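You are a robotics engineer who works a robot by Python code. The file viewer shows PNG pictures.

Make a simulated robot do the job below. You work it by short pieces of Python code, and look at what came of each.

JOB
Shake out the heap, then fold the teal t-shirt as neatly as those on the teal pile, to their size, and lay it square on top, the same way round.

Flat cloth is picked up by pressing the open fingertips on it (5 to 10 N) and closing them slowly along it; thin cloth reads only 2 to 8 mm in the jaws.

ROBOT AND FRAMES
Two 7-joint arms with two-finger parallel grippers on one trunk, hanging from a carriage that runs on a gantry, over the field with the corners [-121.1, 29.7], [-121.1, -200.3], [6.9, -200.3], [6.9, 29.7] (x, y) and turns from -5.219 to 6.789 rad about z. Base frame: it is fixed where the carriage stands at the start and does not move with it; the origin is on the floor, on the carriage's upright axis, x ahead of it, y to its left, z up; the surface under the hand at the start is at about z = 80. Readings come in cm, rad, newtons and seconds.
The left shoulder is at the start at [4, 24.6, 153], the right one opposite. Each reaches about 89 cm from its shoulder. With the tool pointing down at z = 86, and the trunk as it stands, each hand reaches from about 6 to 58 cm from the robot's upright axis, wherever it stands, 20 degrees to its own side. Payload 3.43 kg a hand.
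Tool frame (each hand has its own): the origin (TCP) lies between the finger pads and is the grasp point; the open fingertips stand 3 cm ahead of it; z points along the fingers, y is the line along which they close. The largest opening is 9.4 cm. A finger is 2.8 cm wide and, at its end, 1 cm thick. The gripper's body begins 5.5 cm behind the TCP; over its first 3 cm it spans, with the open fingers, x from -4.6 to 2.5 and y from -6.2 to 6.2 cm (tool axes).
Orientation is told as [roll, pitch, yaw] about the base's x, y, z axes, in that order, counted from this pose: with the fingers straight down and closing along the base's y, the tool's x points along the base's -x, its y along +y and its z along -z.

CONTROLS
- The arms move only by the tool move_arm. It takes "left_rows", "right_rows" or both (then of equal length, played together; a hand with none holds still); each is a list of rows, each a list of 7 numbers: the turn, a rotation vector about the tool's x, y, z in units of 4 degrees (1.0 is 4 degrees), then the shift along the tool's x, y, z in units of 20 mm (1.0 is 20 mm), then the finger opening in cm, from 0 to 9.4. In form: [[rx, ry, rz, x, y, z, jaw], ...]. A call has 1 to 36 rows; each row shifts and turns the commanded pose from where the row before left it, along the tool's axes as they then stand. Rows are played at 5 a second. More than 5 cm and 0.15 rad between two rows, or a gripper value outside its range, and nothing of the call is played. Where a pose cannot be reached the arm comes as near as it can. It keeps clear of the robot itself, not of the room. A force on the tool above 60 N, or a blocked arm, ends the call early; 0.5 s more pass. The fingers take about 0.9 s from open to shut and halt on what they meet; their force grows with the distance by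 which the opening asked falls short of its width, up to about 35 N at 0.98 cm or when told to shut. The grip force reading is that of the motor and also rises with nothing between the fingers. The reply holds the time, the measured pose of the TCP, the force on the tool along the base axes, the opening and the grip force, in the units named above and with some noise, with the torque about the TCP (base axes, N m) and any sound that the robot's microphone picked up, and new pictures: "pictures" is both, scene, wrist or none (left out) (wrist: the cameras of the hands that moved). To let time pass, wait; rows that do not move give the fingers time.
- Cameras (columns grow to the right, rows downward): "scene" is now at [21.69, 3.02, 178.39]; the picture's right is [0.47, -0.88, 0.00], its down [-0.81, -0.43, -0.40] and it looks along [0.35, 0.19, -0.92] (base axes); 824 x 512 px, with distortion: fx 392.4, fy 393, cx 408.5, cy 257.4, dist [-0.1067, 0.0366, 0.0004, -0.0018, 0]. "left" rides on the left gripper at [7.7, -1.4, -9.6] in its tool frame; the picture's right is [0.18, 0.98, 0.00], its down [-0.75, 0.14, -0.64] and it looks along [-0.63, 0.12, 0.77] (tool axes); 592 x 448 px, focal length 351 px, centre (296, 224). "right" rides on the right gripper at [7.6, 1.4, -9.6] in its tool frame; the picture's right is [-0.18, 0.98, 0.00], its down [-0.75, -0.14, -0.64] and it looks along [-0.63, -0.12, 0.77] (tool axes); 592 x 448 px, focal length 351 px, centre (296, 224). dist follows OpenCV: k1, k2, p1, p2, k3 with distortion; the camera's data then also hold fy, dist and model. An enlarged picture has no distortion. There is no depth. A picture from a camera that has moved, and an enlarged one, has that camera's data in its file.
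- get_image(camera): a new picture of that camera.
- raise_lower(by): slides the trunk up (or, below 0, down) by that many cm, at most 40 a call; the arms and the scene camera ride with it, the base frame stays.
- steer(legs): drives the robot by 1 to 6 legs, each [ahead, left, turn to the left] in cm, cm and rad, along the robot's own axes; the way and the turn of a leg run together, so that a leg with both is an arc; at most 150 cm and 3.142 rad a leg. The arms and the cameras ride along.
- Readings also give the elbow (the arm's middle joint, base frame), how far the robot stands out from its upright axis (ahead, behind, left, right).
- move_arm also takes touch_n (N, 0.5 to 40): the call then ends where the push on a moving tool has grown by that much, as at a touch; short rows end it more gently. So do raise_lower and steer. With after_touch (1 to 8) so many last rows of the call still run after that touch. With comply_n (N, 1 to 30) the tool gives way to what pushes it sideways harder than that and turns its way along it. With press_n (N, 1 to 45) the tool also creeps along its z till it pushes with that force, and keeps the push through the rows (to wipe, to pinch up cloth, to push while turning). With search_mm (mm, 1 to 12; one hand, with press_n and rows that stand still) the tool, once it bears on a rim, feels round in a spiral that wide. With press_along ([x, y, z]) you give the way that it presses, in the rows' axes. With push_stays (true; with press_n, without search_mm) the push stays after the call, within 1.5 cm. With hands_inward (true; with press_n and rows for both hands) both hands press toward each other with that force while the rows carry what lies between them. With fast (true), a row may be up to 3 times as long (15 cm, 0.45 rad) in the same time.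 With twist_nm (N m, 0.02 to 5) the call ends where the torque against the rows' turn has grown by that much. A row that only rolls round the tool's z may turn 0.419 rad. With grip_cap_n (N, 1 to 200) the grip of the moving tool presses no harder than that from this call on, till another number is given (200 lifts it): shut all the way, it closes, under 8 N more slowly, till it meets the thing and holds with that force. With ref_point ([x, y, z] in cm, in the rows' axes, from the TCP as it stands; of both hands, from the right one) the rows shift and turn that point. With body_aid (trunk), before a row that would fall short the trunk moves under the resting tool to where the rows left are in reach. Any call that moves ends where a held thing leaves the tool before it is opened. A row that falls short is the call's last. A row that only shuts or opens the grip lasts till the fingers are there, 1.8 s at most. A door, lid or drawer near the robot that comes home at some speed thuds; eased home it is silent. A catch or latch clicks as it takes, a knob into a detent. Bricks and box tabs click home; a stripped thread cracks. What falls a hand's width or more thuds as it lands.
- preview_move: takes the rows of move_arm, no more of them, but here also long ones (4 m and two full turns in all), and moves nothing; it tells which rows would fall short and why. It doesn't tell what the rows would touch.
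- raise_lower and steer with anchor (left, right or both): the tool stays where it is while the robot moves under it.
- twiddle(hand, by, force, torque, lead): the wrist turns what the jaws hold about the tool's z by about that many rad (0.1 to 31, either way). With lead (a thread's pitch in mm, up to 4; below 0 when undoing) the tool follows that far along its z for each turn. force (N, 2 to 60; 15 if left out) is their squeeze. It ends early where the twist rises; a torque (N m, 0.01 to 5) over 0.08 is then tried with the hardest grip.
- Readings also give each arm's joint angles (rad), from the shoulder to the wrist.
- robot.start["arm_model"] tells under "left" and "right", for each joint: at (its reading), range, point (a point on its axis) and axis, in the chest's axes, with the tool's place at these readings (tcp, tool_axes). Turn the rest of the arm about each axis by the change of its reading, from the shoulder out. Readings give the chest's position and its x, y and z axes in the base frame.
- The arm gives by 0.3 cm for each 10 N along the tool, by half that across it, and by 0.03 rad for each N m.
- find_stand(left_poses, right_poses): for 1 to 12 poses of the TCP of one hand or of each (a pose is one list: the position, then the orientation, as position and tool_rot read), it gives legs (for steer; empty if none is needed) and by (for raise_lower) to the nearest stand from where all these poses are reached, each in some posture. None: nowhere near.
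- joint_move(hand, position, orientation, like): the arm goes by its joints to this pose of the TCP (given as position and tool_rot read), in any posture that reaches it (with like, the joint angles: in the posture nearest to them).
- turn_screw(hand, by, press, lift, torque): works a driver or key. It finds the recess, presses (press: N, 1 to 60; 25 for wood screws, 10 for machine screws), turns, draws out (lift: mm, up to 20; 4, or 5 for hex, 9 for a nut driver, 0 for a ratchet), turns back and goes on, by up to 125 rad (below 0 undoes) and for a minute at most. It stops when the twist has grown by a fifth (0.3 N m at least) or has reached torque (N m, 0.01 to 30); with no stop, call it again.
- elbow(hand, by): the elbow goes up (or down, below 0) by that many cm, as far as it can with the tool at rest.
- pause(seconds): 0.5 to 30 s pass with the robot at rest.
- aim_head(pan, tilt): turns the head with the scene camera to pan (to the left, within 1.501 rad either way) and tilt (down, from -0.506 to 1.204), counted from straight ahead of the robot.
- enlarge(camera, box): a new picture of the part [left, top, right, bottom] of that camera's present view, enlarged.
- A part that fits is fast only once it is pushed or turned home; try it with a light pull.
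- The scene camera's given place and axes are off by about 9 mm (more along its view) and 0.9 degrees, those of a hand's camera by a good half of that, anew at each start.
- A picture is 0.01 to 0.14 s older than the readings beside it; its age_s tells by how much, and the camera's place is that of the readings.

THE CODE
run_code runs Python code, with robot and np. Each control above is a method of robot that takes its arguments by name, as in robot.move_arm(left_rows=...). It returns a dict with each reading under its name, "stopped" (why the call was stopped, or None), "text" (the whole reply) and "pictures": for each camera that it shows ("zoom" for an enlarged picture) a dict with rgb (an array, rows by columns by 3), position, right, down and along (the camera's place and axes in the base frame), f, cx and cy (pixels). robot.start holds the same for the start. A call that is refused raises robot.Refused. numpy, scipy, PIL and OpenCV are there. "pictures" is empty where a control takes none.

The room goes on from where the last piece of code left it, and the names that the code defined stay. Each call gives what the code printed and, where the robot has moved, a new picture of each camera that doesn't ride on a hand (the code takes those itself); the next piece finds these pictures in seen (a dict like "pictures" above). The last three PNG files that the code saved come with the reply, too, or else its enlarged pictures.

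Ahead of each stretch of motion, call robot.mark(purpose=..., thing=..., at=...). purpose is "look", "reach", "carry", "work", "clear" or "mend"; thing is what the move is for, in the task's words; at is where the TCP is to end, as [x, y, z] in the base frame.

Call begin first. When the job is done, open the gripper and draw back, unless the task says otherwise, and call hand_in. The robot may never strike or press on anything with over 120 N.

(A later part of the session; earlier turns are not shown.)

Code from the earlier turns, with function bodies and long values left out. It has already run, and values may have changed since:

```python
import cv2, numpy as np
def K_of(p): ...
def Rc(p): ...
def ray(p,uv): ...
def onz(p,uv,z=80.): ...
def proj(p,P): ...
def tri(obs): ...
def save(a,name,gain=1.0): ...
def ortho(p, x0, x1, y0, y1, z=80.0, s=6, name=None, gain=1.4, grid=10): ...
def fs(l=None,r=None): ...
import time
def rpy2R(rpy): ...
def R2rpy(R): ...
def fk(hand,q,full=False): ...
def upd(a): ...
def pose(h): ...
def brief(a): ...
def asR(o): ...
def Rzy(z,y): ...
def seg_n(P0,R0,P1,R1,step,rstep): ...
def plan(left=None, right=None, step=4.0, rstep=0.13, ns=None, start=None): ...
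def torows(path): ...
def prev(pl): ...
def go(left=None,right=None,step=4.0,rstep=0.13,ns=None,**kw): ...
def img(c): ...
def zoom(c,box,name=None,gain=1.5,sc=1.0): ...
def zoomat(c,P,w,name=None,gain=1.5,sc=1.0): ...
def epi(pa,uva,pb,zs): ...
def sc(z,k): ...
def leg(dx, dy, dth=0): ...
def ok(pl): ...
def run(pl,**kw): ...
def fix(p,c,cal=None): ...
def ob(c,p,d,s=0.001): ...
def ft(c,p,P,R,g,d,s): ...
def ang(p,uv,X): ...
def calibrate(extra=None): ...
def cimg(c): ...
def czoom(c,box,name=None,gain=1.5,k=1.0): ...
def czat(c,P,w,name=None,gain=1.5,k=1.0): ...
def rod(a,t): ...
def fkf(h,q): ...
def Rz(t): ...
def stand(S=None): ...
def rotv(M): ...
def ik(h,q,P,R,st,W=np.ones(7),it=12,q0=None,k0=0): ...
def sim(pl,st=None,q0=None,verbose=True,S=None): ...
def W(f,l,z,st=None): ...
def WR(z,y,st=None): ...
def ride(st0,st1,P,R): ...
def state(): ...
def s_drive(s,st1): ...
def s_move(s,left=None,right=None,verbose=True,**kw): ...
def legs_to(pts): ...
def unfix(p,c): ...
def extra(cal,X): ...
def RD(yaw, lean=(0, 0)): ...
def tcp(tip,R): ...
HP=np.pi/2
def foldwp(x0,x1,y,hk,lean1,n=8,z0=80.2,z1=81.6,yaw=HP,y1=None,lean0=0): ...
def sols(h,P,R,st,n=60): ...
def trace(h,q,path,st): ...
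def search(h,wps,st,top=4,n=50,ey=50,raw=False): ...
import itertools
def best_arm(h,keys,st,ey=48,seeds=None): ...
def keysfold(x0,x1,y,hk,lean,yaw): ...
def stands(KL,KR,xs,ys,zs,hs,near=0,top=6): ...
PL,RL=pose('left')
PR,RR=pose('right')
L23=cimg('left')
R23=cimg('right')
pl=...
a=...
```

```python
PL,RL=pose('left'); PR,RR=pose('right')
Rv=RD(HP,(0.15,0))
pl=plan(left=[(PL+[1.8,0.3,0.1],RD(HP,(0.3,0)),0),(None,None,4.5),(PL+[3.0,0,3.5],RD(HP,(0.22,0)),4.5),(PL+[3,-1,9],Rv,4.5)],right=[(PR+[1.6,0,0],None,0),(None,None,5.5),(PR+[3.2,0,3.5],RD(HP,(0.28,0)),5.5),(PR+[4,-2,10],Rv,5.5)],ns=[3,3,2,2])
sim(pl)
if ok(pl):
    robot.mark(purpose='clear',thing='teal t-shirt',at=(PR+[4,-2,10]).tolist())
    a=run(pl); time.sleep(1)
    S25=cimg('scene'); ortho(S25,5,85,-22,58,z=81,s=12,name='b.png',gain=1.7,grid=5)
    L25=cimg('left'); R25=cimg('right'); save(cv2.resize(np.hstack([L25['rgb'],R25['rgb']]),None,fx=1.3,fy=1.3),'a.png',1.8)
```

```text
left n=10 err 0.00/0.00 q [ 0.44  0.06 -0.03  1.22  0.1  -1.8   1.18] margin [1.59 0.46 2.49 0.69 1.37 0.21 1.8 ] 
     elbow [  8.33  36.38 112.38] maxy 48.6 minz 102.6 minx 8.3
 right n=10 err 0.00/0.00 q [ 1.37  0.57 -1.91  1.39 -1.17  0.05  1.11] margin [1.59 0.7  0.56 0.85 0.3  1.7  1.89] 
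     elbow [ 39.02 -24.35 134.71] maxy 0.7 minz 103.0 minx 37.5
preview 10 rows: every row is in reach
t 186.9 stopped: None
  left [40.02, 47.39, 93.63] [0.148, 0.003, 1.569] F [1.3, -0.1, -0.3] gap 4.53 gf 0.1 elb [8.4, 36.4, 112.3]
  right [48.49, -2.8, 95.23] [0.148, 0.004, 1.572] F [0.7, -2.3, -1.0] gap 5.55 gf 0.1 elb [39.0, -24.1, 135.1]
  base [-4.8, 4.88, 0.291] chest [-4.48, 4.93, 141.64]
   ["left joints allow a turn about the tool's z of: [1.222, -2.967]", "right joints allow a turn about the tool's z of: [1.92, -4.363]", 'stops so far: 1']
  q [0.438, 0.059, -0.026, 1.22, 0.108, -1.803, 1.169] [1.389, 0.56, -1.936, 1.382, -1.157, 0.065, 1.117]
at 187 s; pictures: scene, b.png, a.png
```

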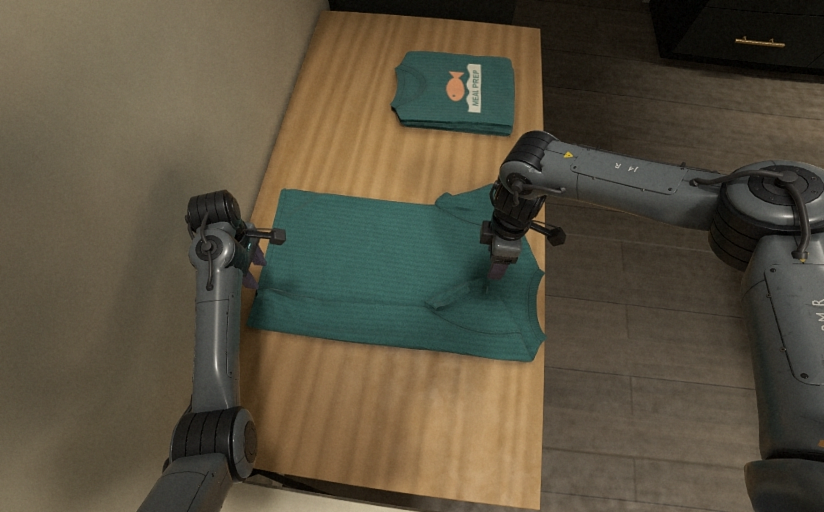

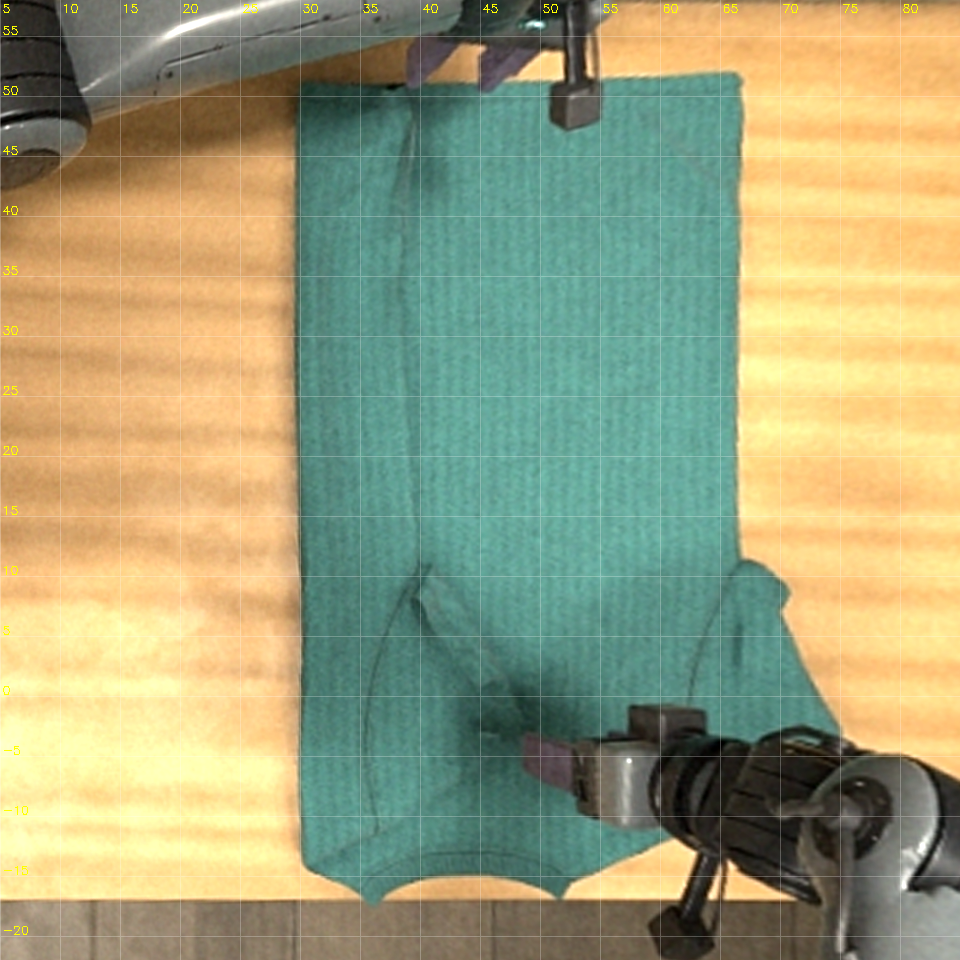

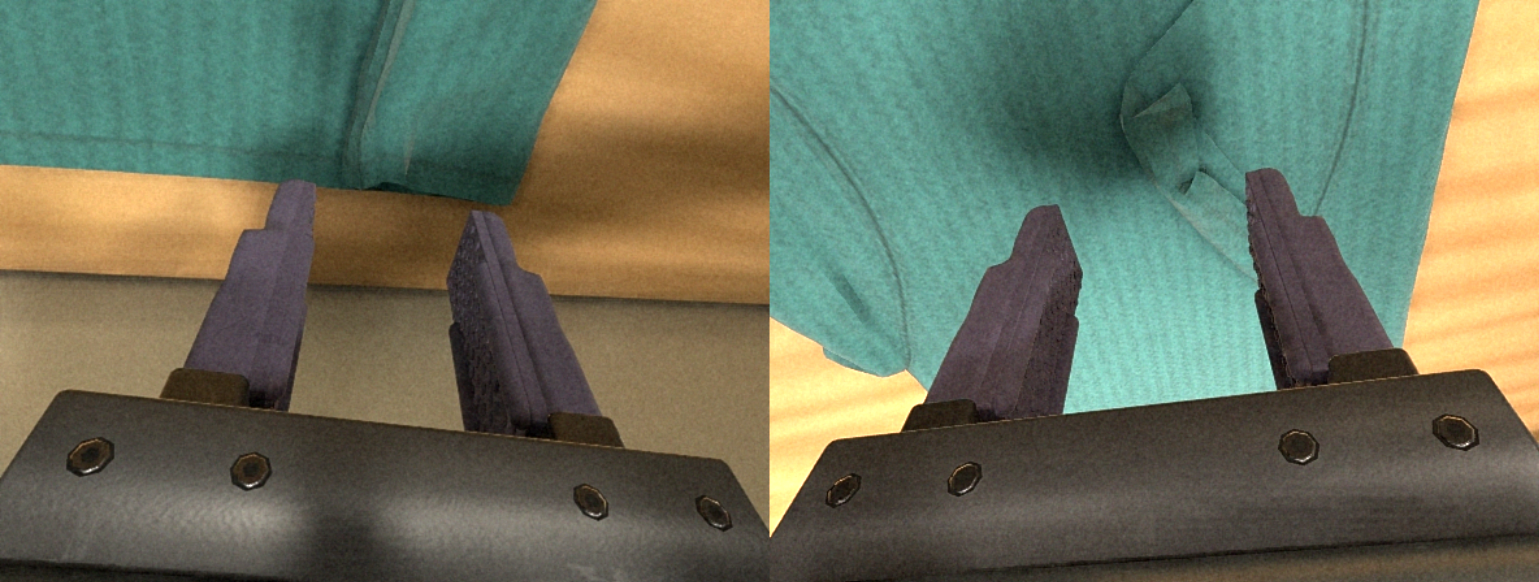

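```python
z26=czat('scene',[42,1,81],140,'a.png',2.6,1.5)
z27=czoom('right',[230,20,430,240],'b.png',2.0,2)
```

```text
at 187 s; pictures: a.png, b.png
```

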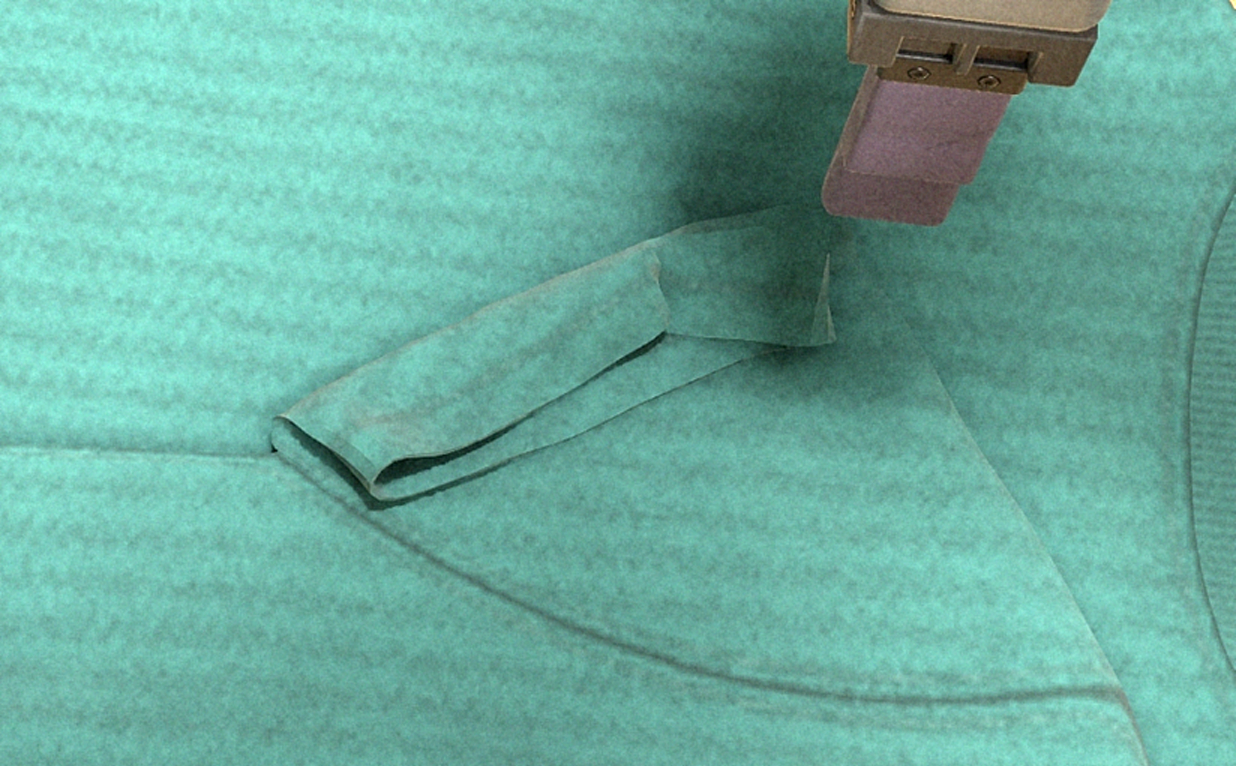

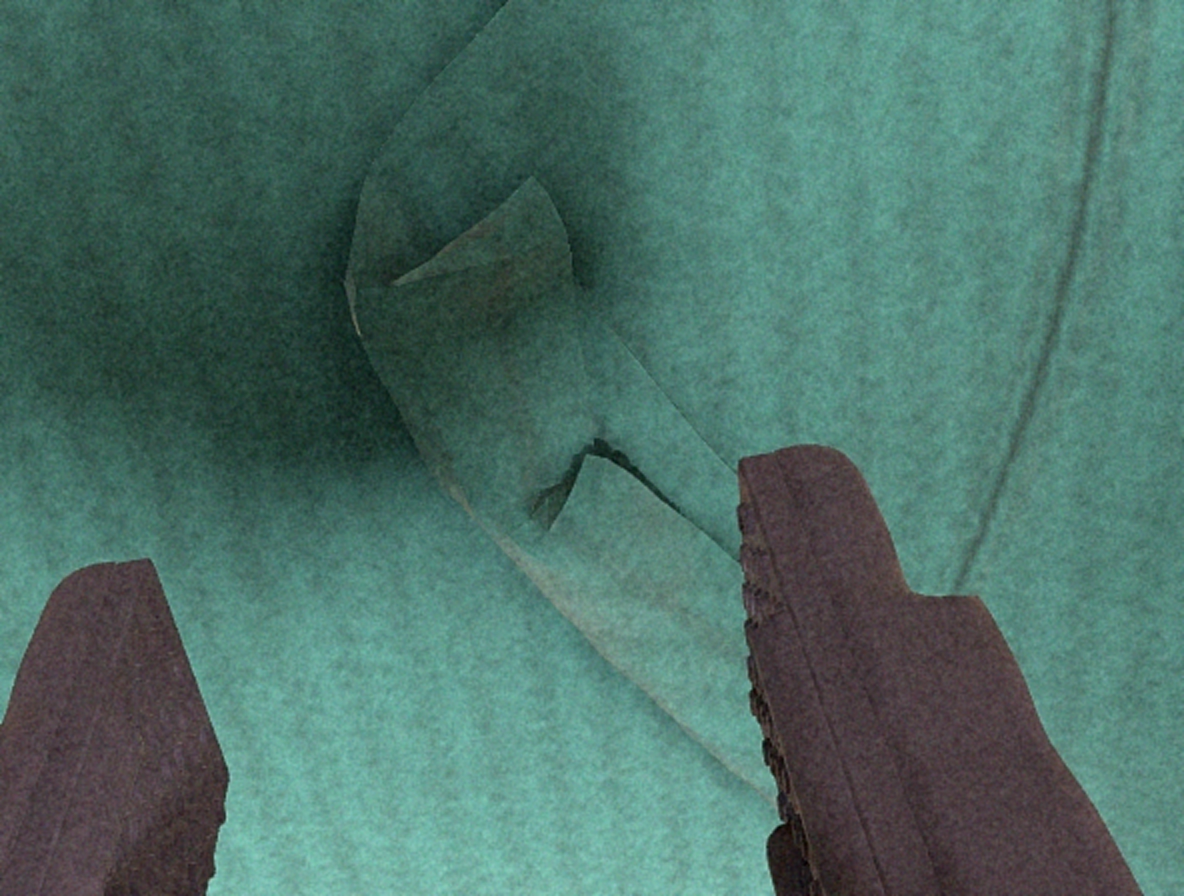

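```python
for st1 in ((6.6,8,135,0.15),(6.6,11,134,0.15)):
    print(st1); s=s_drive(state(),st1); print([s['p'][h][0] for h in s['p']])
    s=s_move(s,left=[([66.5,49.3,87.5],RD(HP),5)],right=[([74,-1.3,88],RD(HP),6.5)],rstep=0.14)
    s=s_move(s,left=[([66.5,49.3,83.2],None,5),([64.2,49.3,83.2],None,0)],right=[([74,-1.3,83.2],None,0),([71.2,-1.3,83.2],None,0)])
    s=s_move(s,left=foldwp(64.2,49.2,49.3,0.82,-0.35,n=12,z0=80.4,z1=82.2),right=foldwp(71.2,43.1,-1.3,0.78,-0.35,n=12,z0=80.4,z1=83))
```

```text
(6.6, 8, 135, 0.15)
[array([56.63, 43.78, 86.99]), array([57.96, -7.1 , 88.59])]
 left n=5 err 0.00/0.00 q [ 0.79  0.07  0.09  0.68  0.11 -1.47  1.2 ] margin [1.65 0.46 2.48 0.64 1.35 0.26 1.8 ] 
     elbow [ 32.34  39.42 113.4 ] maxy 49.3 minz 105.4 minx 25.3
 right n=5 err 0.00/0.00 q [ 1.29 -0.09 -2.53  0.23 -0.91  0.76  0.89] margin [1.57 0.31 0.03 0.2  0.32 1.25 1.95] 
     elbow [ 44.69  -6.25 123.17] maxy 2.1 minz 107.0 minx 44.7
 left n=3 err 0.00/0.00 q [ 0.72  0.07  0.11  0.68  0.12 -1.4   1.18] margin [1.87 0.47 2.46 0.32 1.34 0.61 1.78] 
     elbow [ 30.73  39.12 111.55] maxy 49.3 minz 102.2 minx 30.7
 right n=3 err 1.91/0.05 q [ 1.13 -0.15 -2.51  0.03 -0.92  0.74  0.82] margin [1.8  0.25 0.   0.   0.55 1.17 2.1 ] 
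     elbow [ 41.82  -4.57 118.51] maxy 2.3 minz 102.2 minx 41.8
 left n=12 err 0.00/0.00 q [ 0.06 -0.21  0.47  1.73  0.04 -1.4   0.88] margin [1.21 0.19 2.1  0.76 1.33 0.36 1.84] 
     elbow [ 12.4   27.97 101.8 ] maxy 49.3 minz 101.6 minx 12.4
 right n=12 err 19.57/0.56 q [ 1.16 -0.4  -2.03  0.03 -1.47  0.09  0.74] margin [1.61 0.   0.54 0.   0.   1.63 2.26] 
     elbow [ 38.57   3.95 121.66] maxy 16.9 minz 104.5 minx 38.6
(6.6, 11, 134, 0.15)
[array([56.63, 46.78, 85.99]), array([57.96, -4.1 , 87.59])]
 left n=5 err 0.00/0.00 q [ 0.74  0.03  0.05  0.79  0.14 -1.53  1.23] margin [1.65 0.43 2.52 0.75 1.33 0.25 1.77] 
     elbow [ 31.58  40.96 111.16] maxy 49.3 minz 104.6 minx 25.2
 right n=5 err 0.00/0.00 q [ 1.33  0.01 -2.27  0.31 -1.05  0.55  0.69] margin [1.56 0.41 0.29 0.27 0.32 1.45 1.96] 
     elbow [ 46.01  -5.95 123.9 ] maxy 1.9 minz 106.5 minx 46.0
 left n=3 err 0.00/0.00 q [ 0.67  0.03  0.06  0.8   0.14 -1.46  1.21] margin [1.82 0.43 2.5  0.54 1.33 0.55 1.76] 
     elbow [ 29.77  40.65 109.28] maxy 49.3 minz 102.2 minx 29.8
 right n=3 err 1.12/0.02 q [ 1.17 -0.09 -2.15  0.03 -1.09  0.48  0.51] margin [1.7  0.3  0.   0.   0.37 1.18 2.16] 
     elbow [ 43.23  -2.77 119.25] maxy 2.4 minz 102.2 minx 42.7
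 left n=12 err 0.00/0.00 q [ 0.   -0.2   0.35  1.79  0.08 -1.42  0.95] margin [1.15 0.2  2.21 0.7  1.31 0.33 1.8 ] 
     elbow [ 10.67  30.71 100.6 ] maxy 49.3 minz 100.4 minx 10.7
 right n=12 err 21.02/0.57 q [ 1.17 -0.35 -2.06  0.03 -1.46  0.17  0.65] margin [1.61 0.05 0.51 0.   0.   1.63 2.35] 
     elbow [ 39.67   5.45 120.59] maxy 17.1 minz 102.2 minx 39.7
at 187 s; pictures: none, as the robot has not moved
```

```python
def seq_eval(s0,st1,segs,ey=48):
    s=s_drive(s0,st1); out={}
    for h in segs:
        path=plan(**{h:segs[h]},start=s['p'],step=6,rstep=0.25)[h][1:]
        t=trace(h,s['q'][h],path,st1); out[h]=t
        if t['err']>0.1: return -t['err'],out
    return min(min(t['mg'].min(),(ey+3-t['maxey'])/15,(t['minz']-88)/20) for t in out.values()),out
segs={'left':[([66.2,49.3,87.5],RD(HP),4.5),([66.2,49.3,83.2],None,5),([64.2,49.3,83.2],None,0)]+foldwp(64.2,49.2,49.3,0.82,-0.35,n=6,z0=80.4,z1=82.2)+[([47,48,93],RD(HP,(-.15,0)),4)],
      'right':[([73.5,-1.3,88],RD(HP),5.5),([73.5,-1.3,83.2],None,0),([71.0,-1.3,83.2],None,0)]+foldwp(71.0,43.1,-1.3,0.78,-0.35,n=6,z0=80.4,z1=83)+[([40,-2,94],RD(HP,(-.15,0)),4)]}
s0=state(); res=[]
for st1 in itertools.product([6.6],[8,12,16,20],[127,129.5,132,134.5],[0.12,0.18,0.24,0.3]):
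    v,o=seq_eval(s0,st1,segs); res.append((v,st1,o))
res.sort(key=lambda r_:-r_[0])
for v,st1,o in res[:6]: print('%.2f'%v,st1,[(h,t['mg'],round(t['maxey'],1),round(t['minz'],1)) for h,t in o.items()])
```

```text
0.14 (6.6, 20, 134.5, 0.18) [('left', array([1.05, 0.3 , 2.34, 0.57, 1.13, 0.18, 1.66]), np.float64(48.6), np.float64(100.5)), ('right', array([1.55, 0.63, 0.38, 0.14, 0.24, 1.06, 1.66]), np.float64(-3.0), np.float64(109.2))]
0.12 (6.6, 16, 134.5, 0.24) [('left', array([1.12, 0.25, 2.4 , 0.3 , 1.15, 0.19, 1.67]), np.float64(45.8), np.float64(100.7)), ('right', array([1.46, 0.73, 0.45, 0.12, 0.23, 1.03, 1.45]), np.float64(-7.6), np.float64(109.6))]
0.10 (6.6, 20, 134.5, 0.24) [('left', array([1.09, 0.25, 2.28, 0.39, 1.12, 0.18, 1.63]), np.float64(49.3), np.float64(100.6)), ('right', array([1.44, 0.81, 0.41, 0.1 , 0.32, 1.05, 1.65]), np.float64(-6.4), np.float64(109.6))]
0.10 (6.6, 16, 132, 0.18) [('left', array([1.09, 0.27, 2.46, 0.54, 1.2 , 0.11, 1.71]), np.float64(44.9), np.float64(98.1)), ('right', array([1.43, 0.63, 0.44, 0.1 , 0.15, 1.07, 1.4 ]), np.float64(-6.8), np.float64(109.5))]
0.10 (6.6, 12, 132, 0.24) [('left', array([1.18, 0.24, 2.38, 0.43, 1.25, 0.12, 1.73]), np.float64(42.4), np.float64(98.4)), ('right', array([1.41, 0.69, 0.48, 0.1 , 0.12, 1.07, 1.21]), np.float64(-10.3), np.float64(109.7))]
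0.09 (6.6, 16, 134.5, 0.18) [('left', array([1.09, 0.24, 2.43, 0.56, 1.19, 0.18, 1.7 ]), np.float64(44.8), np.float64(100.6)), ('right', array([1.56, 0.53, 0.31, 0.16, 0.09, 1.02, 1.49]), np.float64(-3.6), np.float64(109.0))]
at 187 s; pictures: none, as the robot has not moved
```

```python
st=stand(); st1=(6.5,16,st[2],0.21)
Lp=ride(st1,st,np.array([63,45.5,96]),RD(HP)); Rp=ride(st1,st,np.array([70,-2,97]),RD(HP))
pl=plan(left=[(Lp[0],Lp[1],4.5)],right=[(Rp[0],Rp[1],5.5)]); sim(pl)
if ok(pl):
    robot.mark(purpose='reach',thing='far side of the teal t-shirt',at=[66.2,49.3,87.5])
    a=run(pl)
    a=brief(robot.steer(legs=legs_to([(6.5,16,0.21)])))
    a=brief(robot.raise_lower(by=-7.3))
    s=state(); v,o=seq_eval(s,s['st'],segs); print(v,[(h,t['mg'],round(t['maxey'],1),round(t['minz'],1)) for h,t in o.items()])
    S28=cimg('scene'); ortho(S28,15,95,-22,58,z=80.6,s=12,name='b.png',gain=1.7,grid=5)
    L28=cimg('left'); R28=cimg('right'); save(cv2.resize(np.hstack([L28['rgb'],R28['rgb']]),None,fx=1.3,fy=1.3),'a.png',1.8)
    A_=ortho(L28,52,76,38,58,z=80.6,s=25,gain=1.6,grid=2); B_=ortho(R28,58,82,-8,12,z=81,s=25,gain=1.6,grid=2); save(np.hstack([A_,B_]),'c.png')
```

```text
left n=4 err 0.00/0.00 q [ 0.6  -0.08 -0.14  1.04  0.19 -1.64  1.33] margin [1.63 0.32 2.42 1.01 1.27 0.24 1.67] 
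     elbow [ 13.82  32.81 115.49] maxy 45.3 minz 112.4 minx 9.6
 right n=4 err 0.00/0.00 q [ 1.45  0.54 -2.01  1.06 -1.08  0.14  0.79] margin [1.52 0.94 0.56 1.03 0.32 1.86 1.96] 
     elbow [ 39.6  -23.08 136.57] maxy -3.7 minz 114.6 minx 39.2
preview 4 rows: every row is in reach
t 188.4 stopped: None
  left [49.48, 38.85, 95.95] [0.004, -0.002, 1.649] F [-1.2, -1.6, 0.7] gap 4.53 gf 0.1 elb [13.9, 32.8, 115.5]
  right [60.32, -7.93, 96.92] [0.004, -0.002, 1.656] F [0.5, -1.8, -2.1] gap 5.55 gf 0.1 elb [39.5, -22.8, 136.6]
  base [-4.8, 4.88, 0.291] chest [-4.48, 4.93, 141.71]
   ["left joints allow a turn about the tool's z of: [6.283, -2.967]", "right joints allow a turn about the tool's z of: [2.443, -4.014]", 'stops so far: 1']
  q [0.597, -0.077, -0.145, 1.038, 0.204, -1.646, 1.323] [1.449, 0.52, -2.025, 1.042, -1.07, 0.161, 0.787]
t 190.1 stopped: None
  left [63.05, 45.39, 95.97] [0.004, -0.002, 1.567] F [-1.5, 1.2, -1.5] gap 4.53 gf 0.1 elb [27.1, 42.2, 115.5]
  right [70.03, -2.11, 96.91] [0.004, -0.002, 1.574] F [1.6, -1.5, -2.9] gap 5.55 gf 0.2 elb [48.1, -15.3, 136.6]
  base [6.79, 16.23, 0.207] chest [6.54, 15.9, 141.71]
   ['stops so far: 1']
t 191.5 stopped: None
  left [63.1, 45.38, 88.7] [0.004, -0.004, 1.567] F [0.1, 0.7, 0.2] gap 4.53 gf 0.1 elb [27.1, 42.2, 108.2]
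  right [70.12, -2.07, 89.72] [0.004, -0.002, 1.574] F [0.1, -2.5, -1.3] gap 5.55 gf 0.1 elb [48.2, -15.3, 129.4]
  base [6.83, 16.27, 0.207] chest [6.58, 15.93, 134.37]
   ['stops so far: 1']
0.13844936156507126 [('left', array([1.11, 0.25, 2.44, 0.47, 1.17, 0.18, 1.7 ]), np.float64(43.9), np.float64(100.5)), ('right', array([1.49, 0.63, 0.41, 0.14, 0.2 , 1.04, 1.46]), np.float64(-5.9), np.float64(109.4))]
at 192 s; pictures: scene, b.png, a.png, c.png
```

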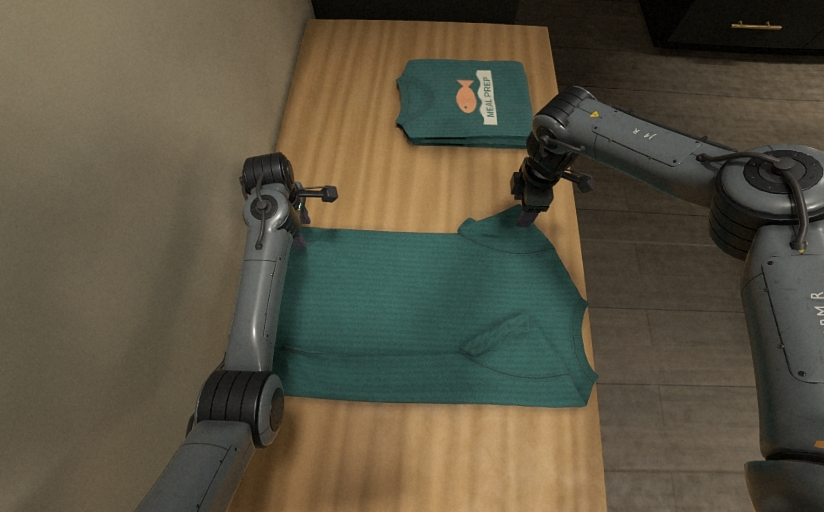

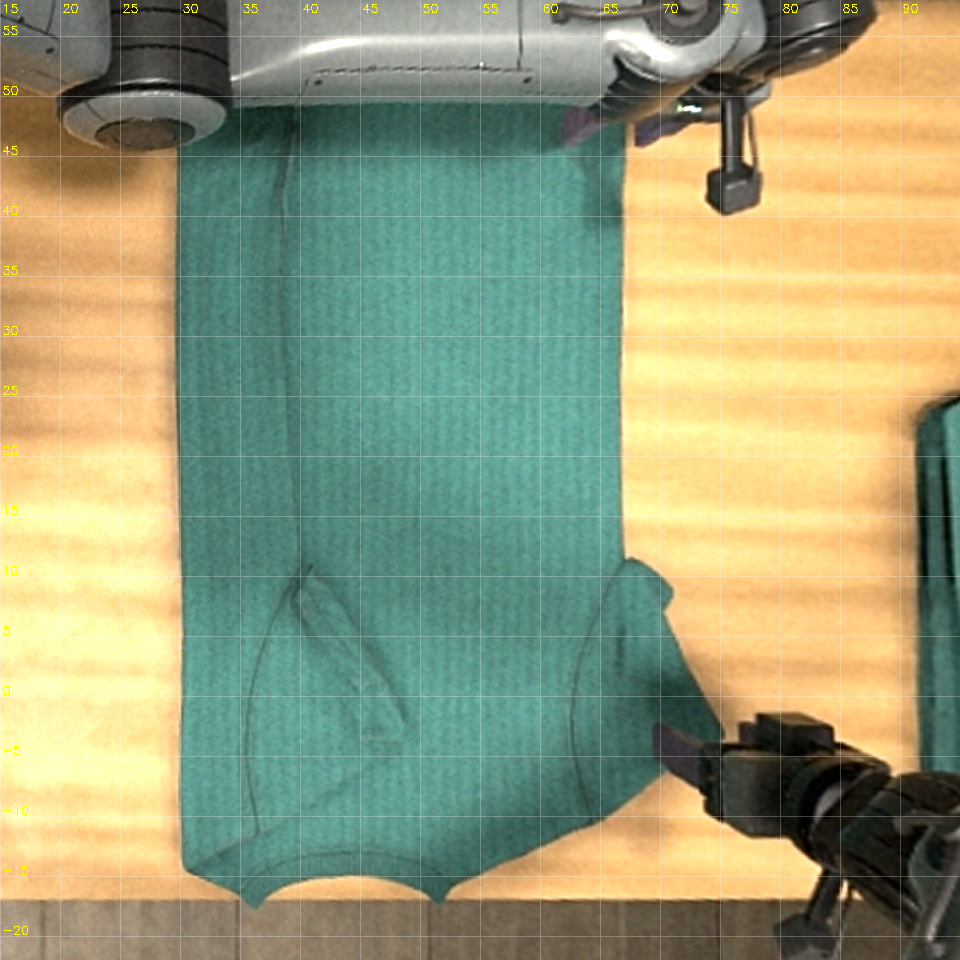

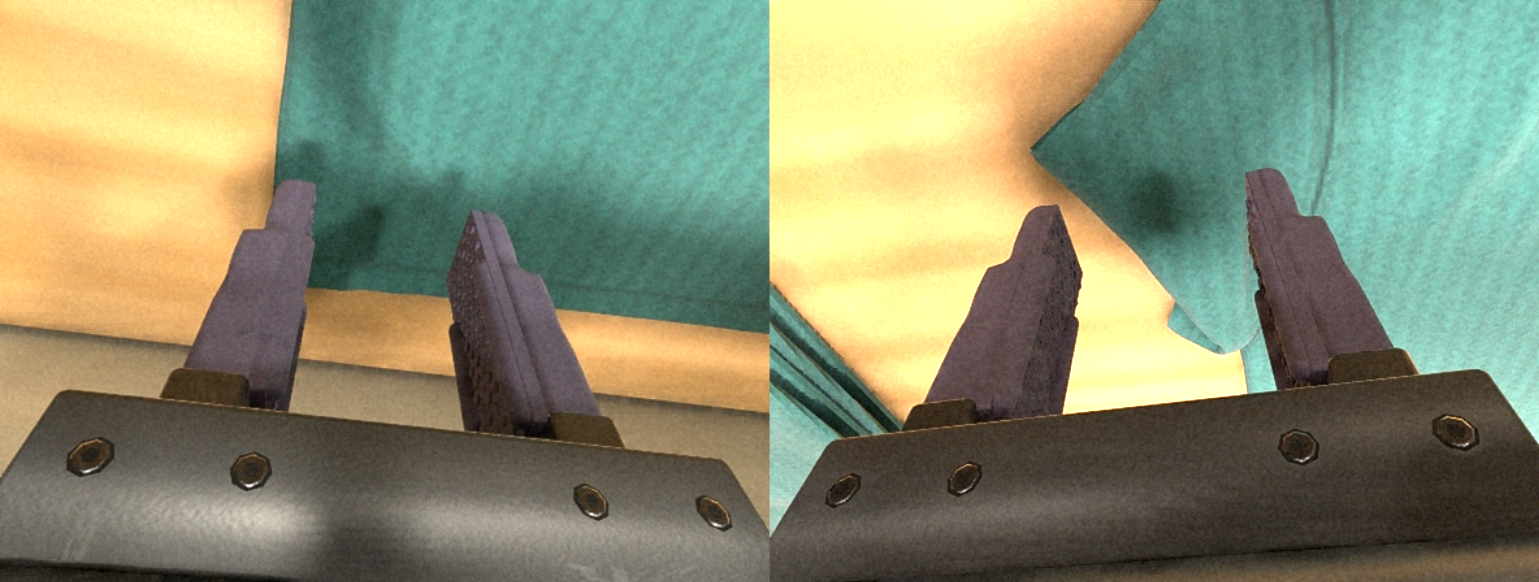

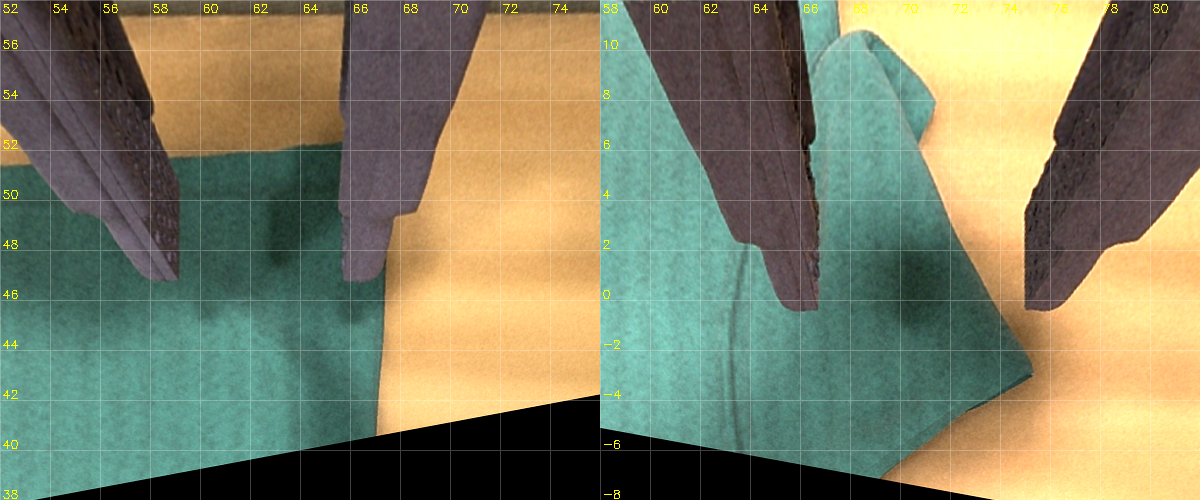

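```python
pl=plan(left=[([66.45,49.3,85.5],RD(HP),4.5),([66.45,49.3,83.8],None,4.5)],right=[([73.75,-1.3,86.5],RD(HP),5.5),([73.75,-1.3,83.9],None,5.5)],ns=[3,2])
if ok(pl):
    a=run(pl)
    PL,RL=pose('left'); PR,RR=pose('right')
    a=go(left=[(None,None,4.5),(PL+[-1.6,0,0],None,1.3),(PL+[-2.05,0,0],None,0),(None,None,0)],right=[(None,None,5.5),(PR+[-2.0,0,0],None,1.5),(PR+[-2.45,0,0],None,0),(None,None,0)],ns=[3,7,1,4],press_n=7)
    L29=cimg('left'); R29=cimg('right'); save(cv2.resize(np.hstack([L29['rgb'],R29['rgb']]),None,fx=1.3,fy=1.3),'a.png',1.8)
```

```text
preview 5 rows: every row is in reach
t 193.1 stopped: None
  left [66.41, 49.28, 83.81] [-0.002, 0.007, 1.567] F [0.2, 0.9, 0.9] gap 4.53 gf 0.1 elb [32.3, 43.9, 113.6]
  right [73.67, -1.37, 83.79] [0.005, -0.002, 1.574] F [2.1, -3.0, -1.4] gap 5.55 gf 0.0 elb [47.5, -5.7, 123.0]
  base [6.82, 16.27, 0.207] chest [6.55, 15.91, 134.37]
   ["left joints allow a turn about the tool's z of: [4.887, -2.094]", "right joints allow a turn about the tool's z of: [2.443, -4.014]", 'stops so far: 1']
  q [0.822, -0.072, -0.017, 0.531, 0.134, -1.351, 1.297] [1.279, 0.222, -2.166, 0.45, -0.983, 0.426, 0.648]
t 196.3 stopped: None
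  left [64.7, 49.32, 83.23] [-0.005, 0.005, 1.567] F [2.1, -1.1, 7.2] gap 0.53 gf 5.8 elb [29.8, 43.6, 110.7]
  right [71.6, -1.25, 83.41] [-0.005, 0.0, 1.571] F [1.6, -0.2, 7.9] gap 0.56 gf 5.0 elb [47.8, -10.2, 124.3]
  base [6.82, 16.27, 0.207] chest [6.68, 15.93, 134.37]
   ["left joints allow a turn about the tool's z of: [5.236, -2.443]", "right joints allow a turn about the tool's z of: [6.283, -4.014]", 'stops so far: 1']
  q [0.709, -0.065, -0.03, 0.707, 0.159, -1.414, 1.272] [1.299, 0.363, -2.035, 0.726, -0.993, 0.22, 0.696]
at 196 s; pictures: scene, a.png
```

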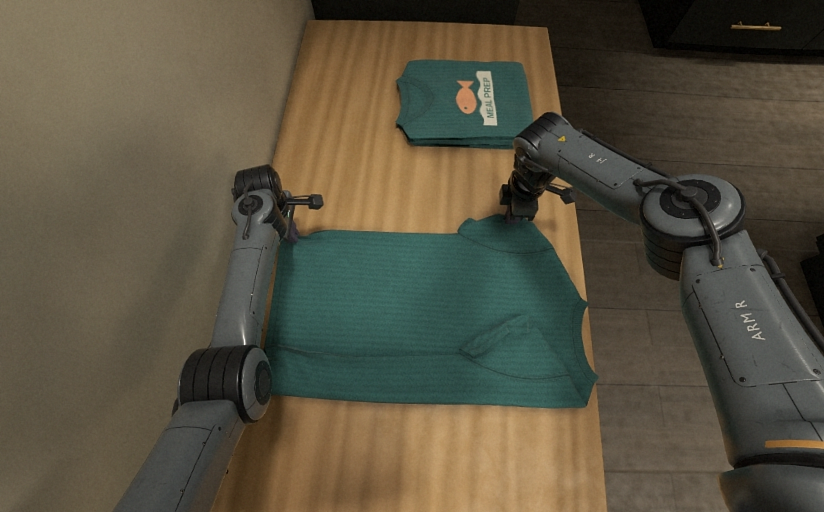

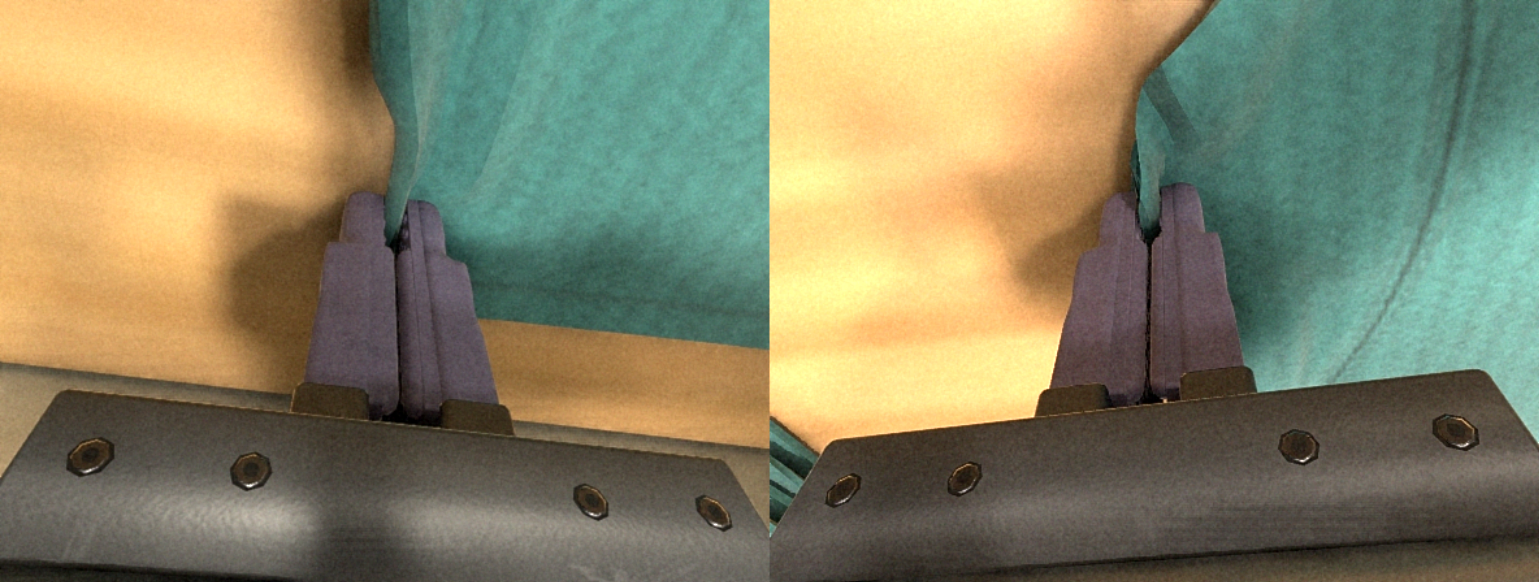

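```python
wl=foldwp(64.5,50.0,49.3,0.82,-0.33,n=12,z0=80.4,z1=82.2); wr=foldwp(71.4,44.0,-1.3,0.78,-0.33,n=12,z0=80.4,z1=83.0)
wl.append((wl[-1][0]+[-1.0,0.2,0],None,0)); wr.append((wr[-1][0]+[-0.9,0,0],None,0))
pl=plan(left=wl,right=wr,step=3.8); sim(pl)
if ok(pl):
    robot.mark(purpose='work',thing='teal t-shirt (fold the far side in)',at=wr[-1][0].tolist())
    a=run(pl)
    S30=cimg('scene'); ortho(S30,15,95,-22,58,z=80.8,s=12,name='b.png',gain=1.7,grid=5)
    L30=cimg('left'); R30=cimg('right'); save(cv2.resize(np.hstack([L30['rgb'],R30['rgb']]),None,fx=1.3,fy=1.3),'a.png',1.8)
```

```text
left n=13 err 0.00/0.00 q [-0.04 -0.14  0.1   1.78  0.16 -1.41  1.08] margin [1.11 0.27 2.47 0.73 1.25 0.35 1.74] 
     elbow [  8.04  36.97 100.67] maxy 49.5 minz 100.7 minx 8.0
 right n=13 err 0.00/0.00 q [ 1.22  0.91 -2.1   2.18 -0.84 -0.94  1.25] margin [1.45 0.87 0.46 0.29 0.31 1.07 1.61] 
     elbow [ 41.4  -27.49 124.94] maxy -0.6 minz 103.7 minx 41.4
preview 13 rows: every row is in reach
t 199.4 stopped: None
  left [47.77, 49.38, 84.65] [-0.326, -0.007, 1.578] F [0.5, -0.7, -1.4] gap 0.5 gf 5.7 elb [7.6, 37.2, 100.7]
  right [41.81, -1.37, 85.36] [-0.326, 0.0, 1.573] F [0.7, -1.5, -1.3] gap 0.53 gf 4.3 elb [41.2, -27.4, 124.9]
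  base [6.82, 16.27, 0.207] chest [6.56, 15.92, 134.46]
   ["left joints allow a turn about the tool's z of: [6.283, -0.873]", "right joints allow a turn about the tool's z of: [1.92, -4.363]", 'stops so far: 1']
  q [-0.052, -0.127, 0.082, 1.778, 0.185, -1.398, 1.077] [1.218, 0.901, -2.121, 2.168, -0.813, -0.935, 1.234]
at 199 s; pictures: scene, b.png, a.png
```

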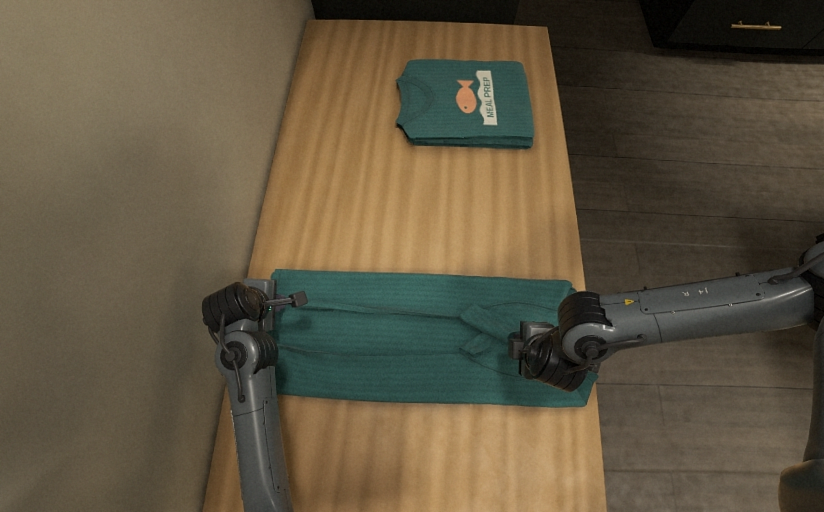

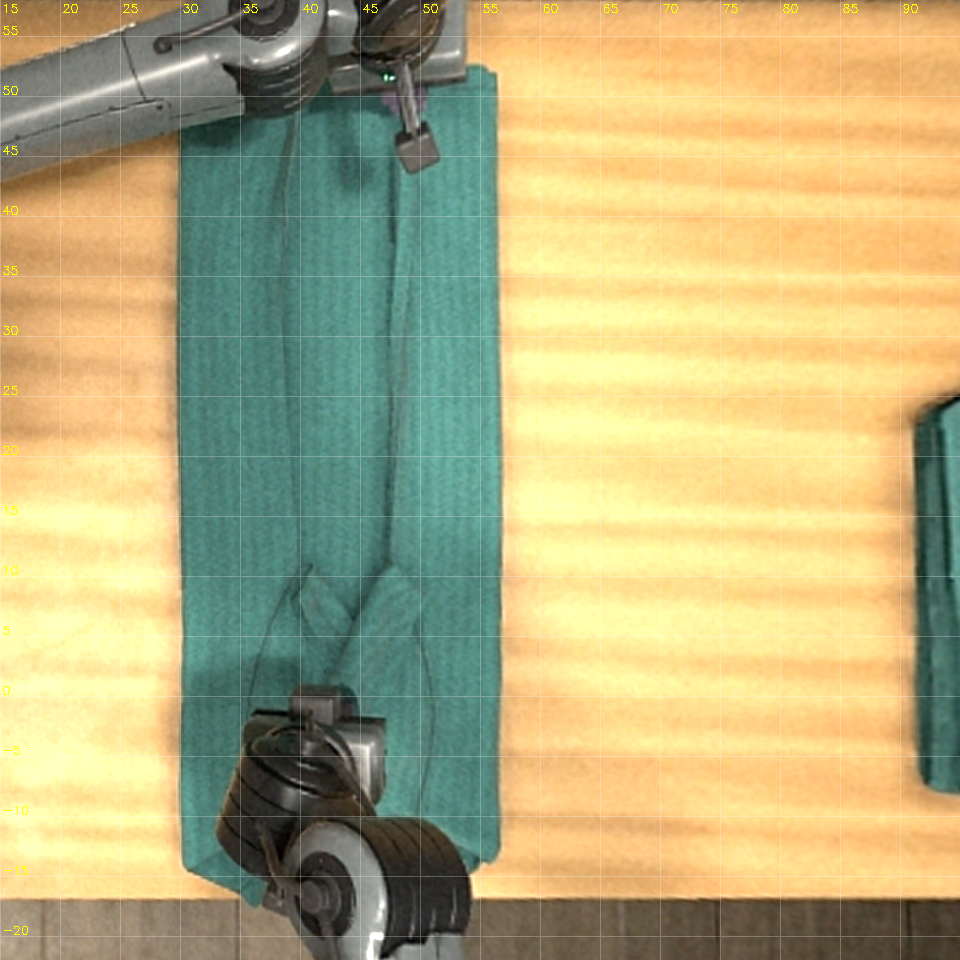

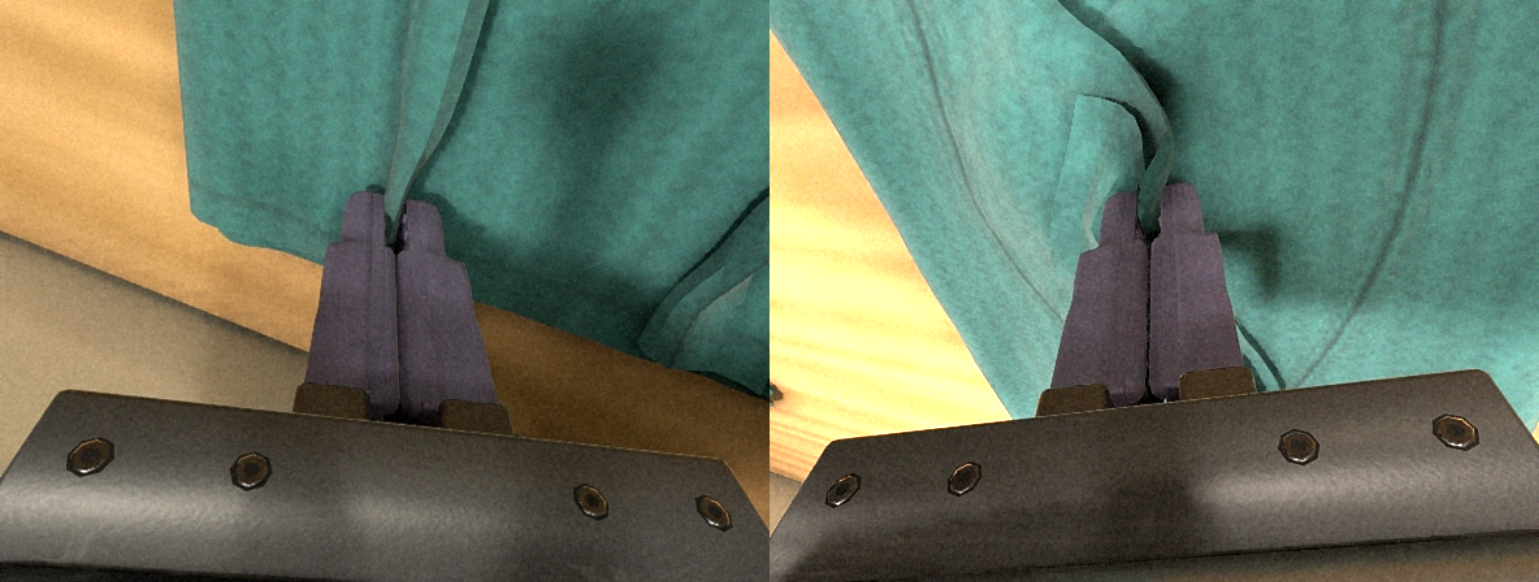

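```python
PL,RL=pose('left'); PR,RR=pose('right')
Rv=RD(HP,(-0.15,0))
pl=plan(left=[(PL+[0.3,0,0.2],None,0),(None,None,4.5),(PL+[-1.6,0,3.5],RD(HP,(-0.25,0)),4.5),(PL+[-2,-3,9],Rv,4.5)],right=[(PR+[0.4,0,0.3],None,0),(None,None,5),(PR+[-1.6,0,3.5],RD(HP,(-0.25,0)),5),(PR+[-1,-1,9],Rv,5)],ns=[1,3,2,2])
sim(pl)
if ok(pl):
    robot.mark(purpose='clear',thing='teal t-shirt',at=(PR+[-1,-1,9]).tolist())
    a=run(pl); time.sleep(1)
    S31=cimg('scene'); ortho(S31,15,95,-22,58,z=80.8,s=12,name='b.png',gain=1.7,grid=5)
    L31=cimg('left'); R31=cimg('right'); save(cv2.resize(np.hstack([L31['rgb'],R31['rgb']]),None,fx=1.3,fy=1.3),'a.png',1.8)
```

```text
left n=8 err 0.00/0.00 q [ 0.03  0.06 -0.15  1.97  0.26 -1.85  1.27] margin [1.11 0.28 2.42 0.54 1.21 0.16 1.73] 
     elbow [  8.99  43.13 100.71] maxy 49.4 minz 100.5 minx 7.3
 right n=8 err 0.00/0.00 q [ 1.43  0.99 -1.99  2.37 -1.22 -0.59  1.52] margin [1.54 1.31 0.45 0.15 0.25 1.08 1.48] 
     elbow [ 41.22 -29.25 130.19] maxy -1.4 minz 103.7 minx 41.2
preview 8 rows: every row is in reach
t 202.6 stopped: None
  left [45.65, 46.48, 93.61] [-0.15, 0.005, 1.567] F [-0.6, 0.0, -2.0] gap 4.5 gf 0.1 elb [8.9, 42.8, 100.6]
  right [40.76, -2.42, 94.4] [-0.148, -0.002, 1.569] F [2.6, -1.4, -1.3] gap 5.05 gf 0.1 elb [41.1, -29.3, 130.3]
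  base [6.82, 16.27, 0.207] chest [6.57, 15.92, 134.39]
   ["left joints allow a turn about the tool's z of: [1.047, -2.269]", "right joints allow a turn about the tool's z of: [1.396, -4.538]", 'stops so far: 1']
  q [0.021, 0.049, -0.134, 1.974, 0.244, -1.848, 1.267] [1.435, 0.988, -1.998, 2.367, -1.218, -0.581, 1.522]
at 203 s; pictures: scene, b.png, a.png
```

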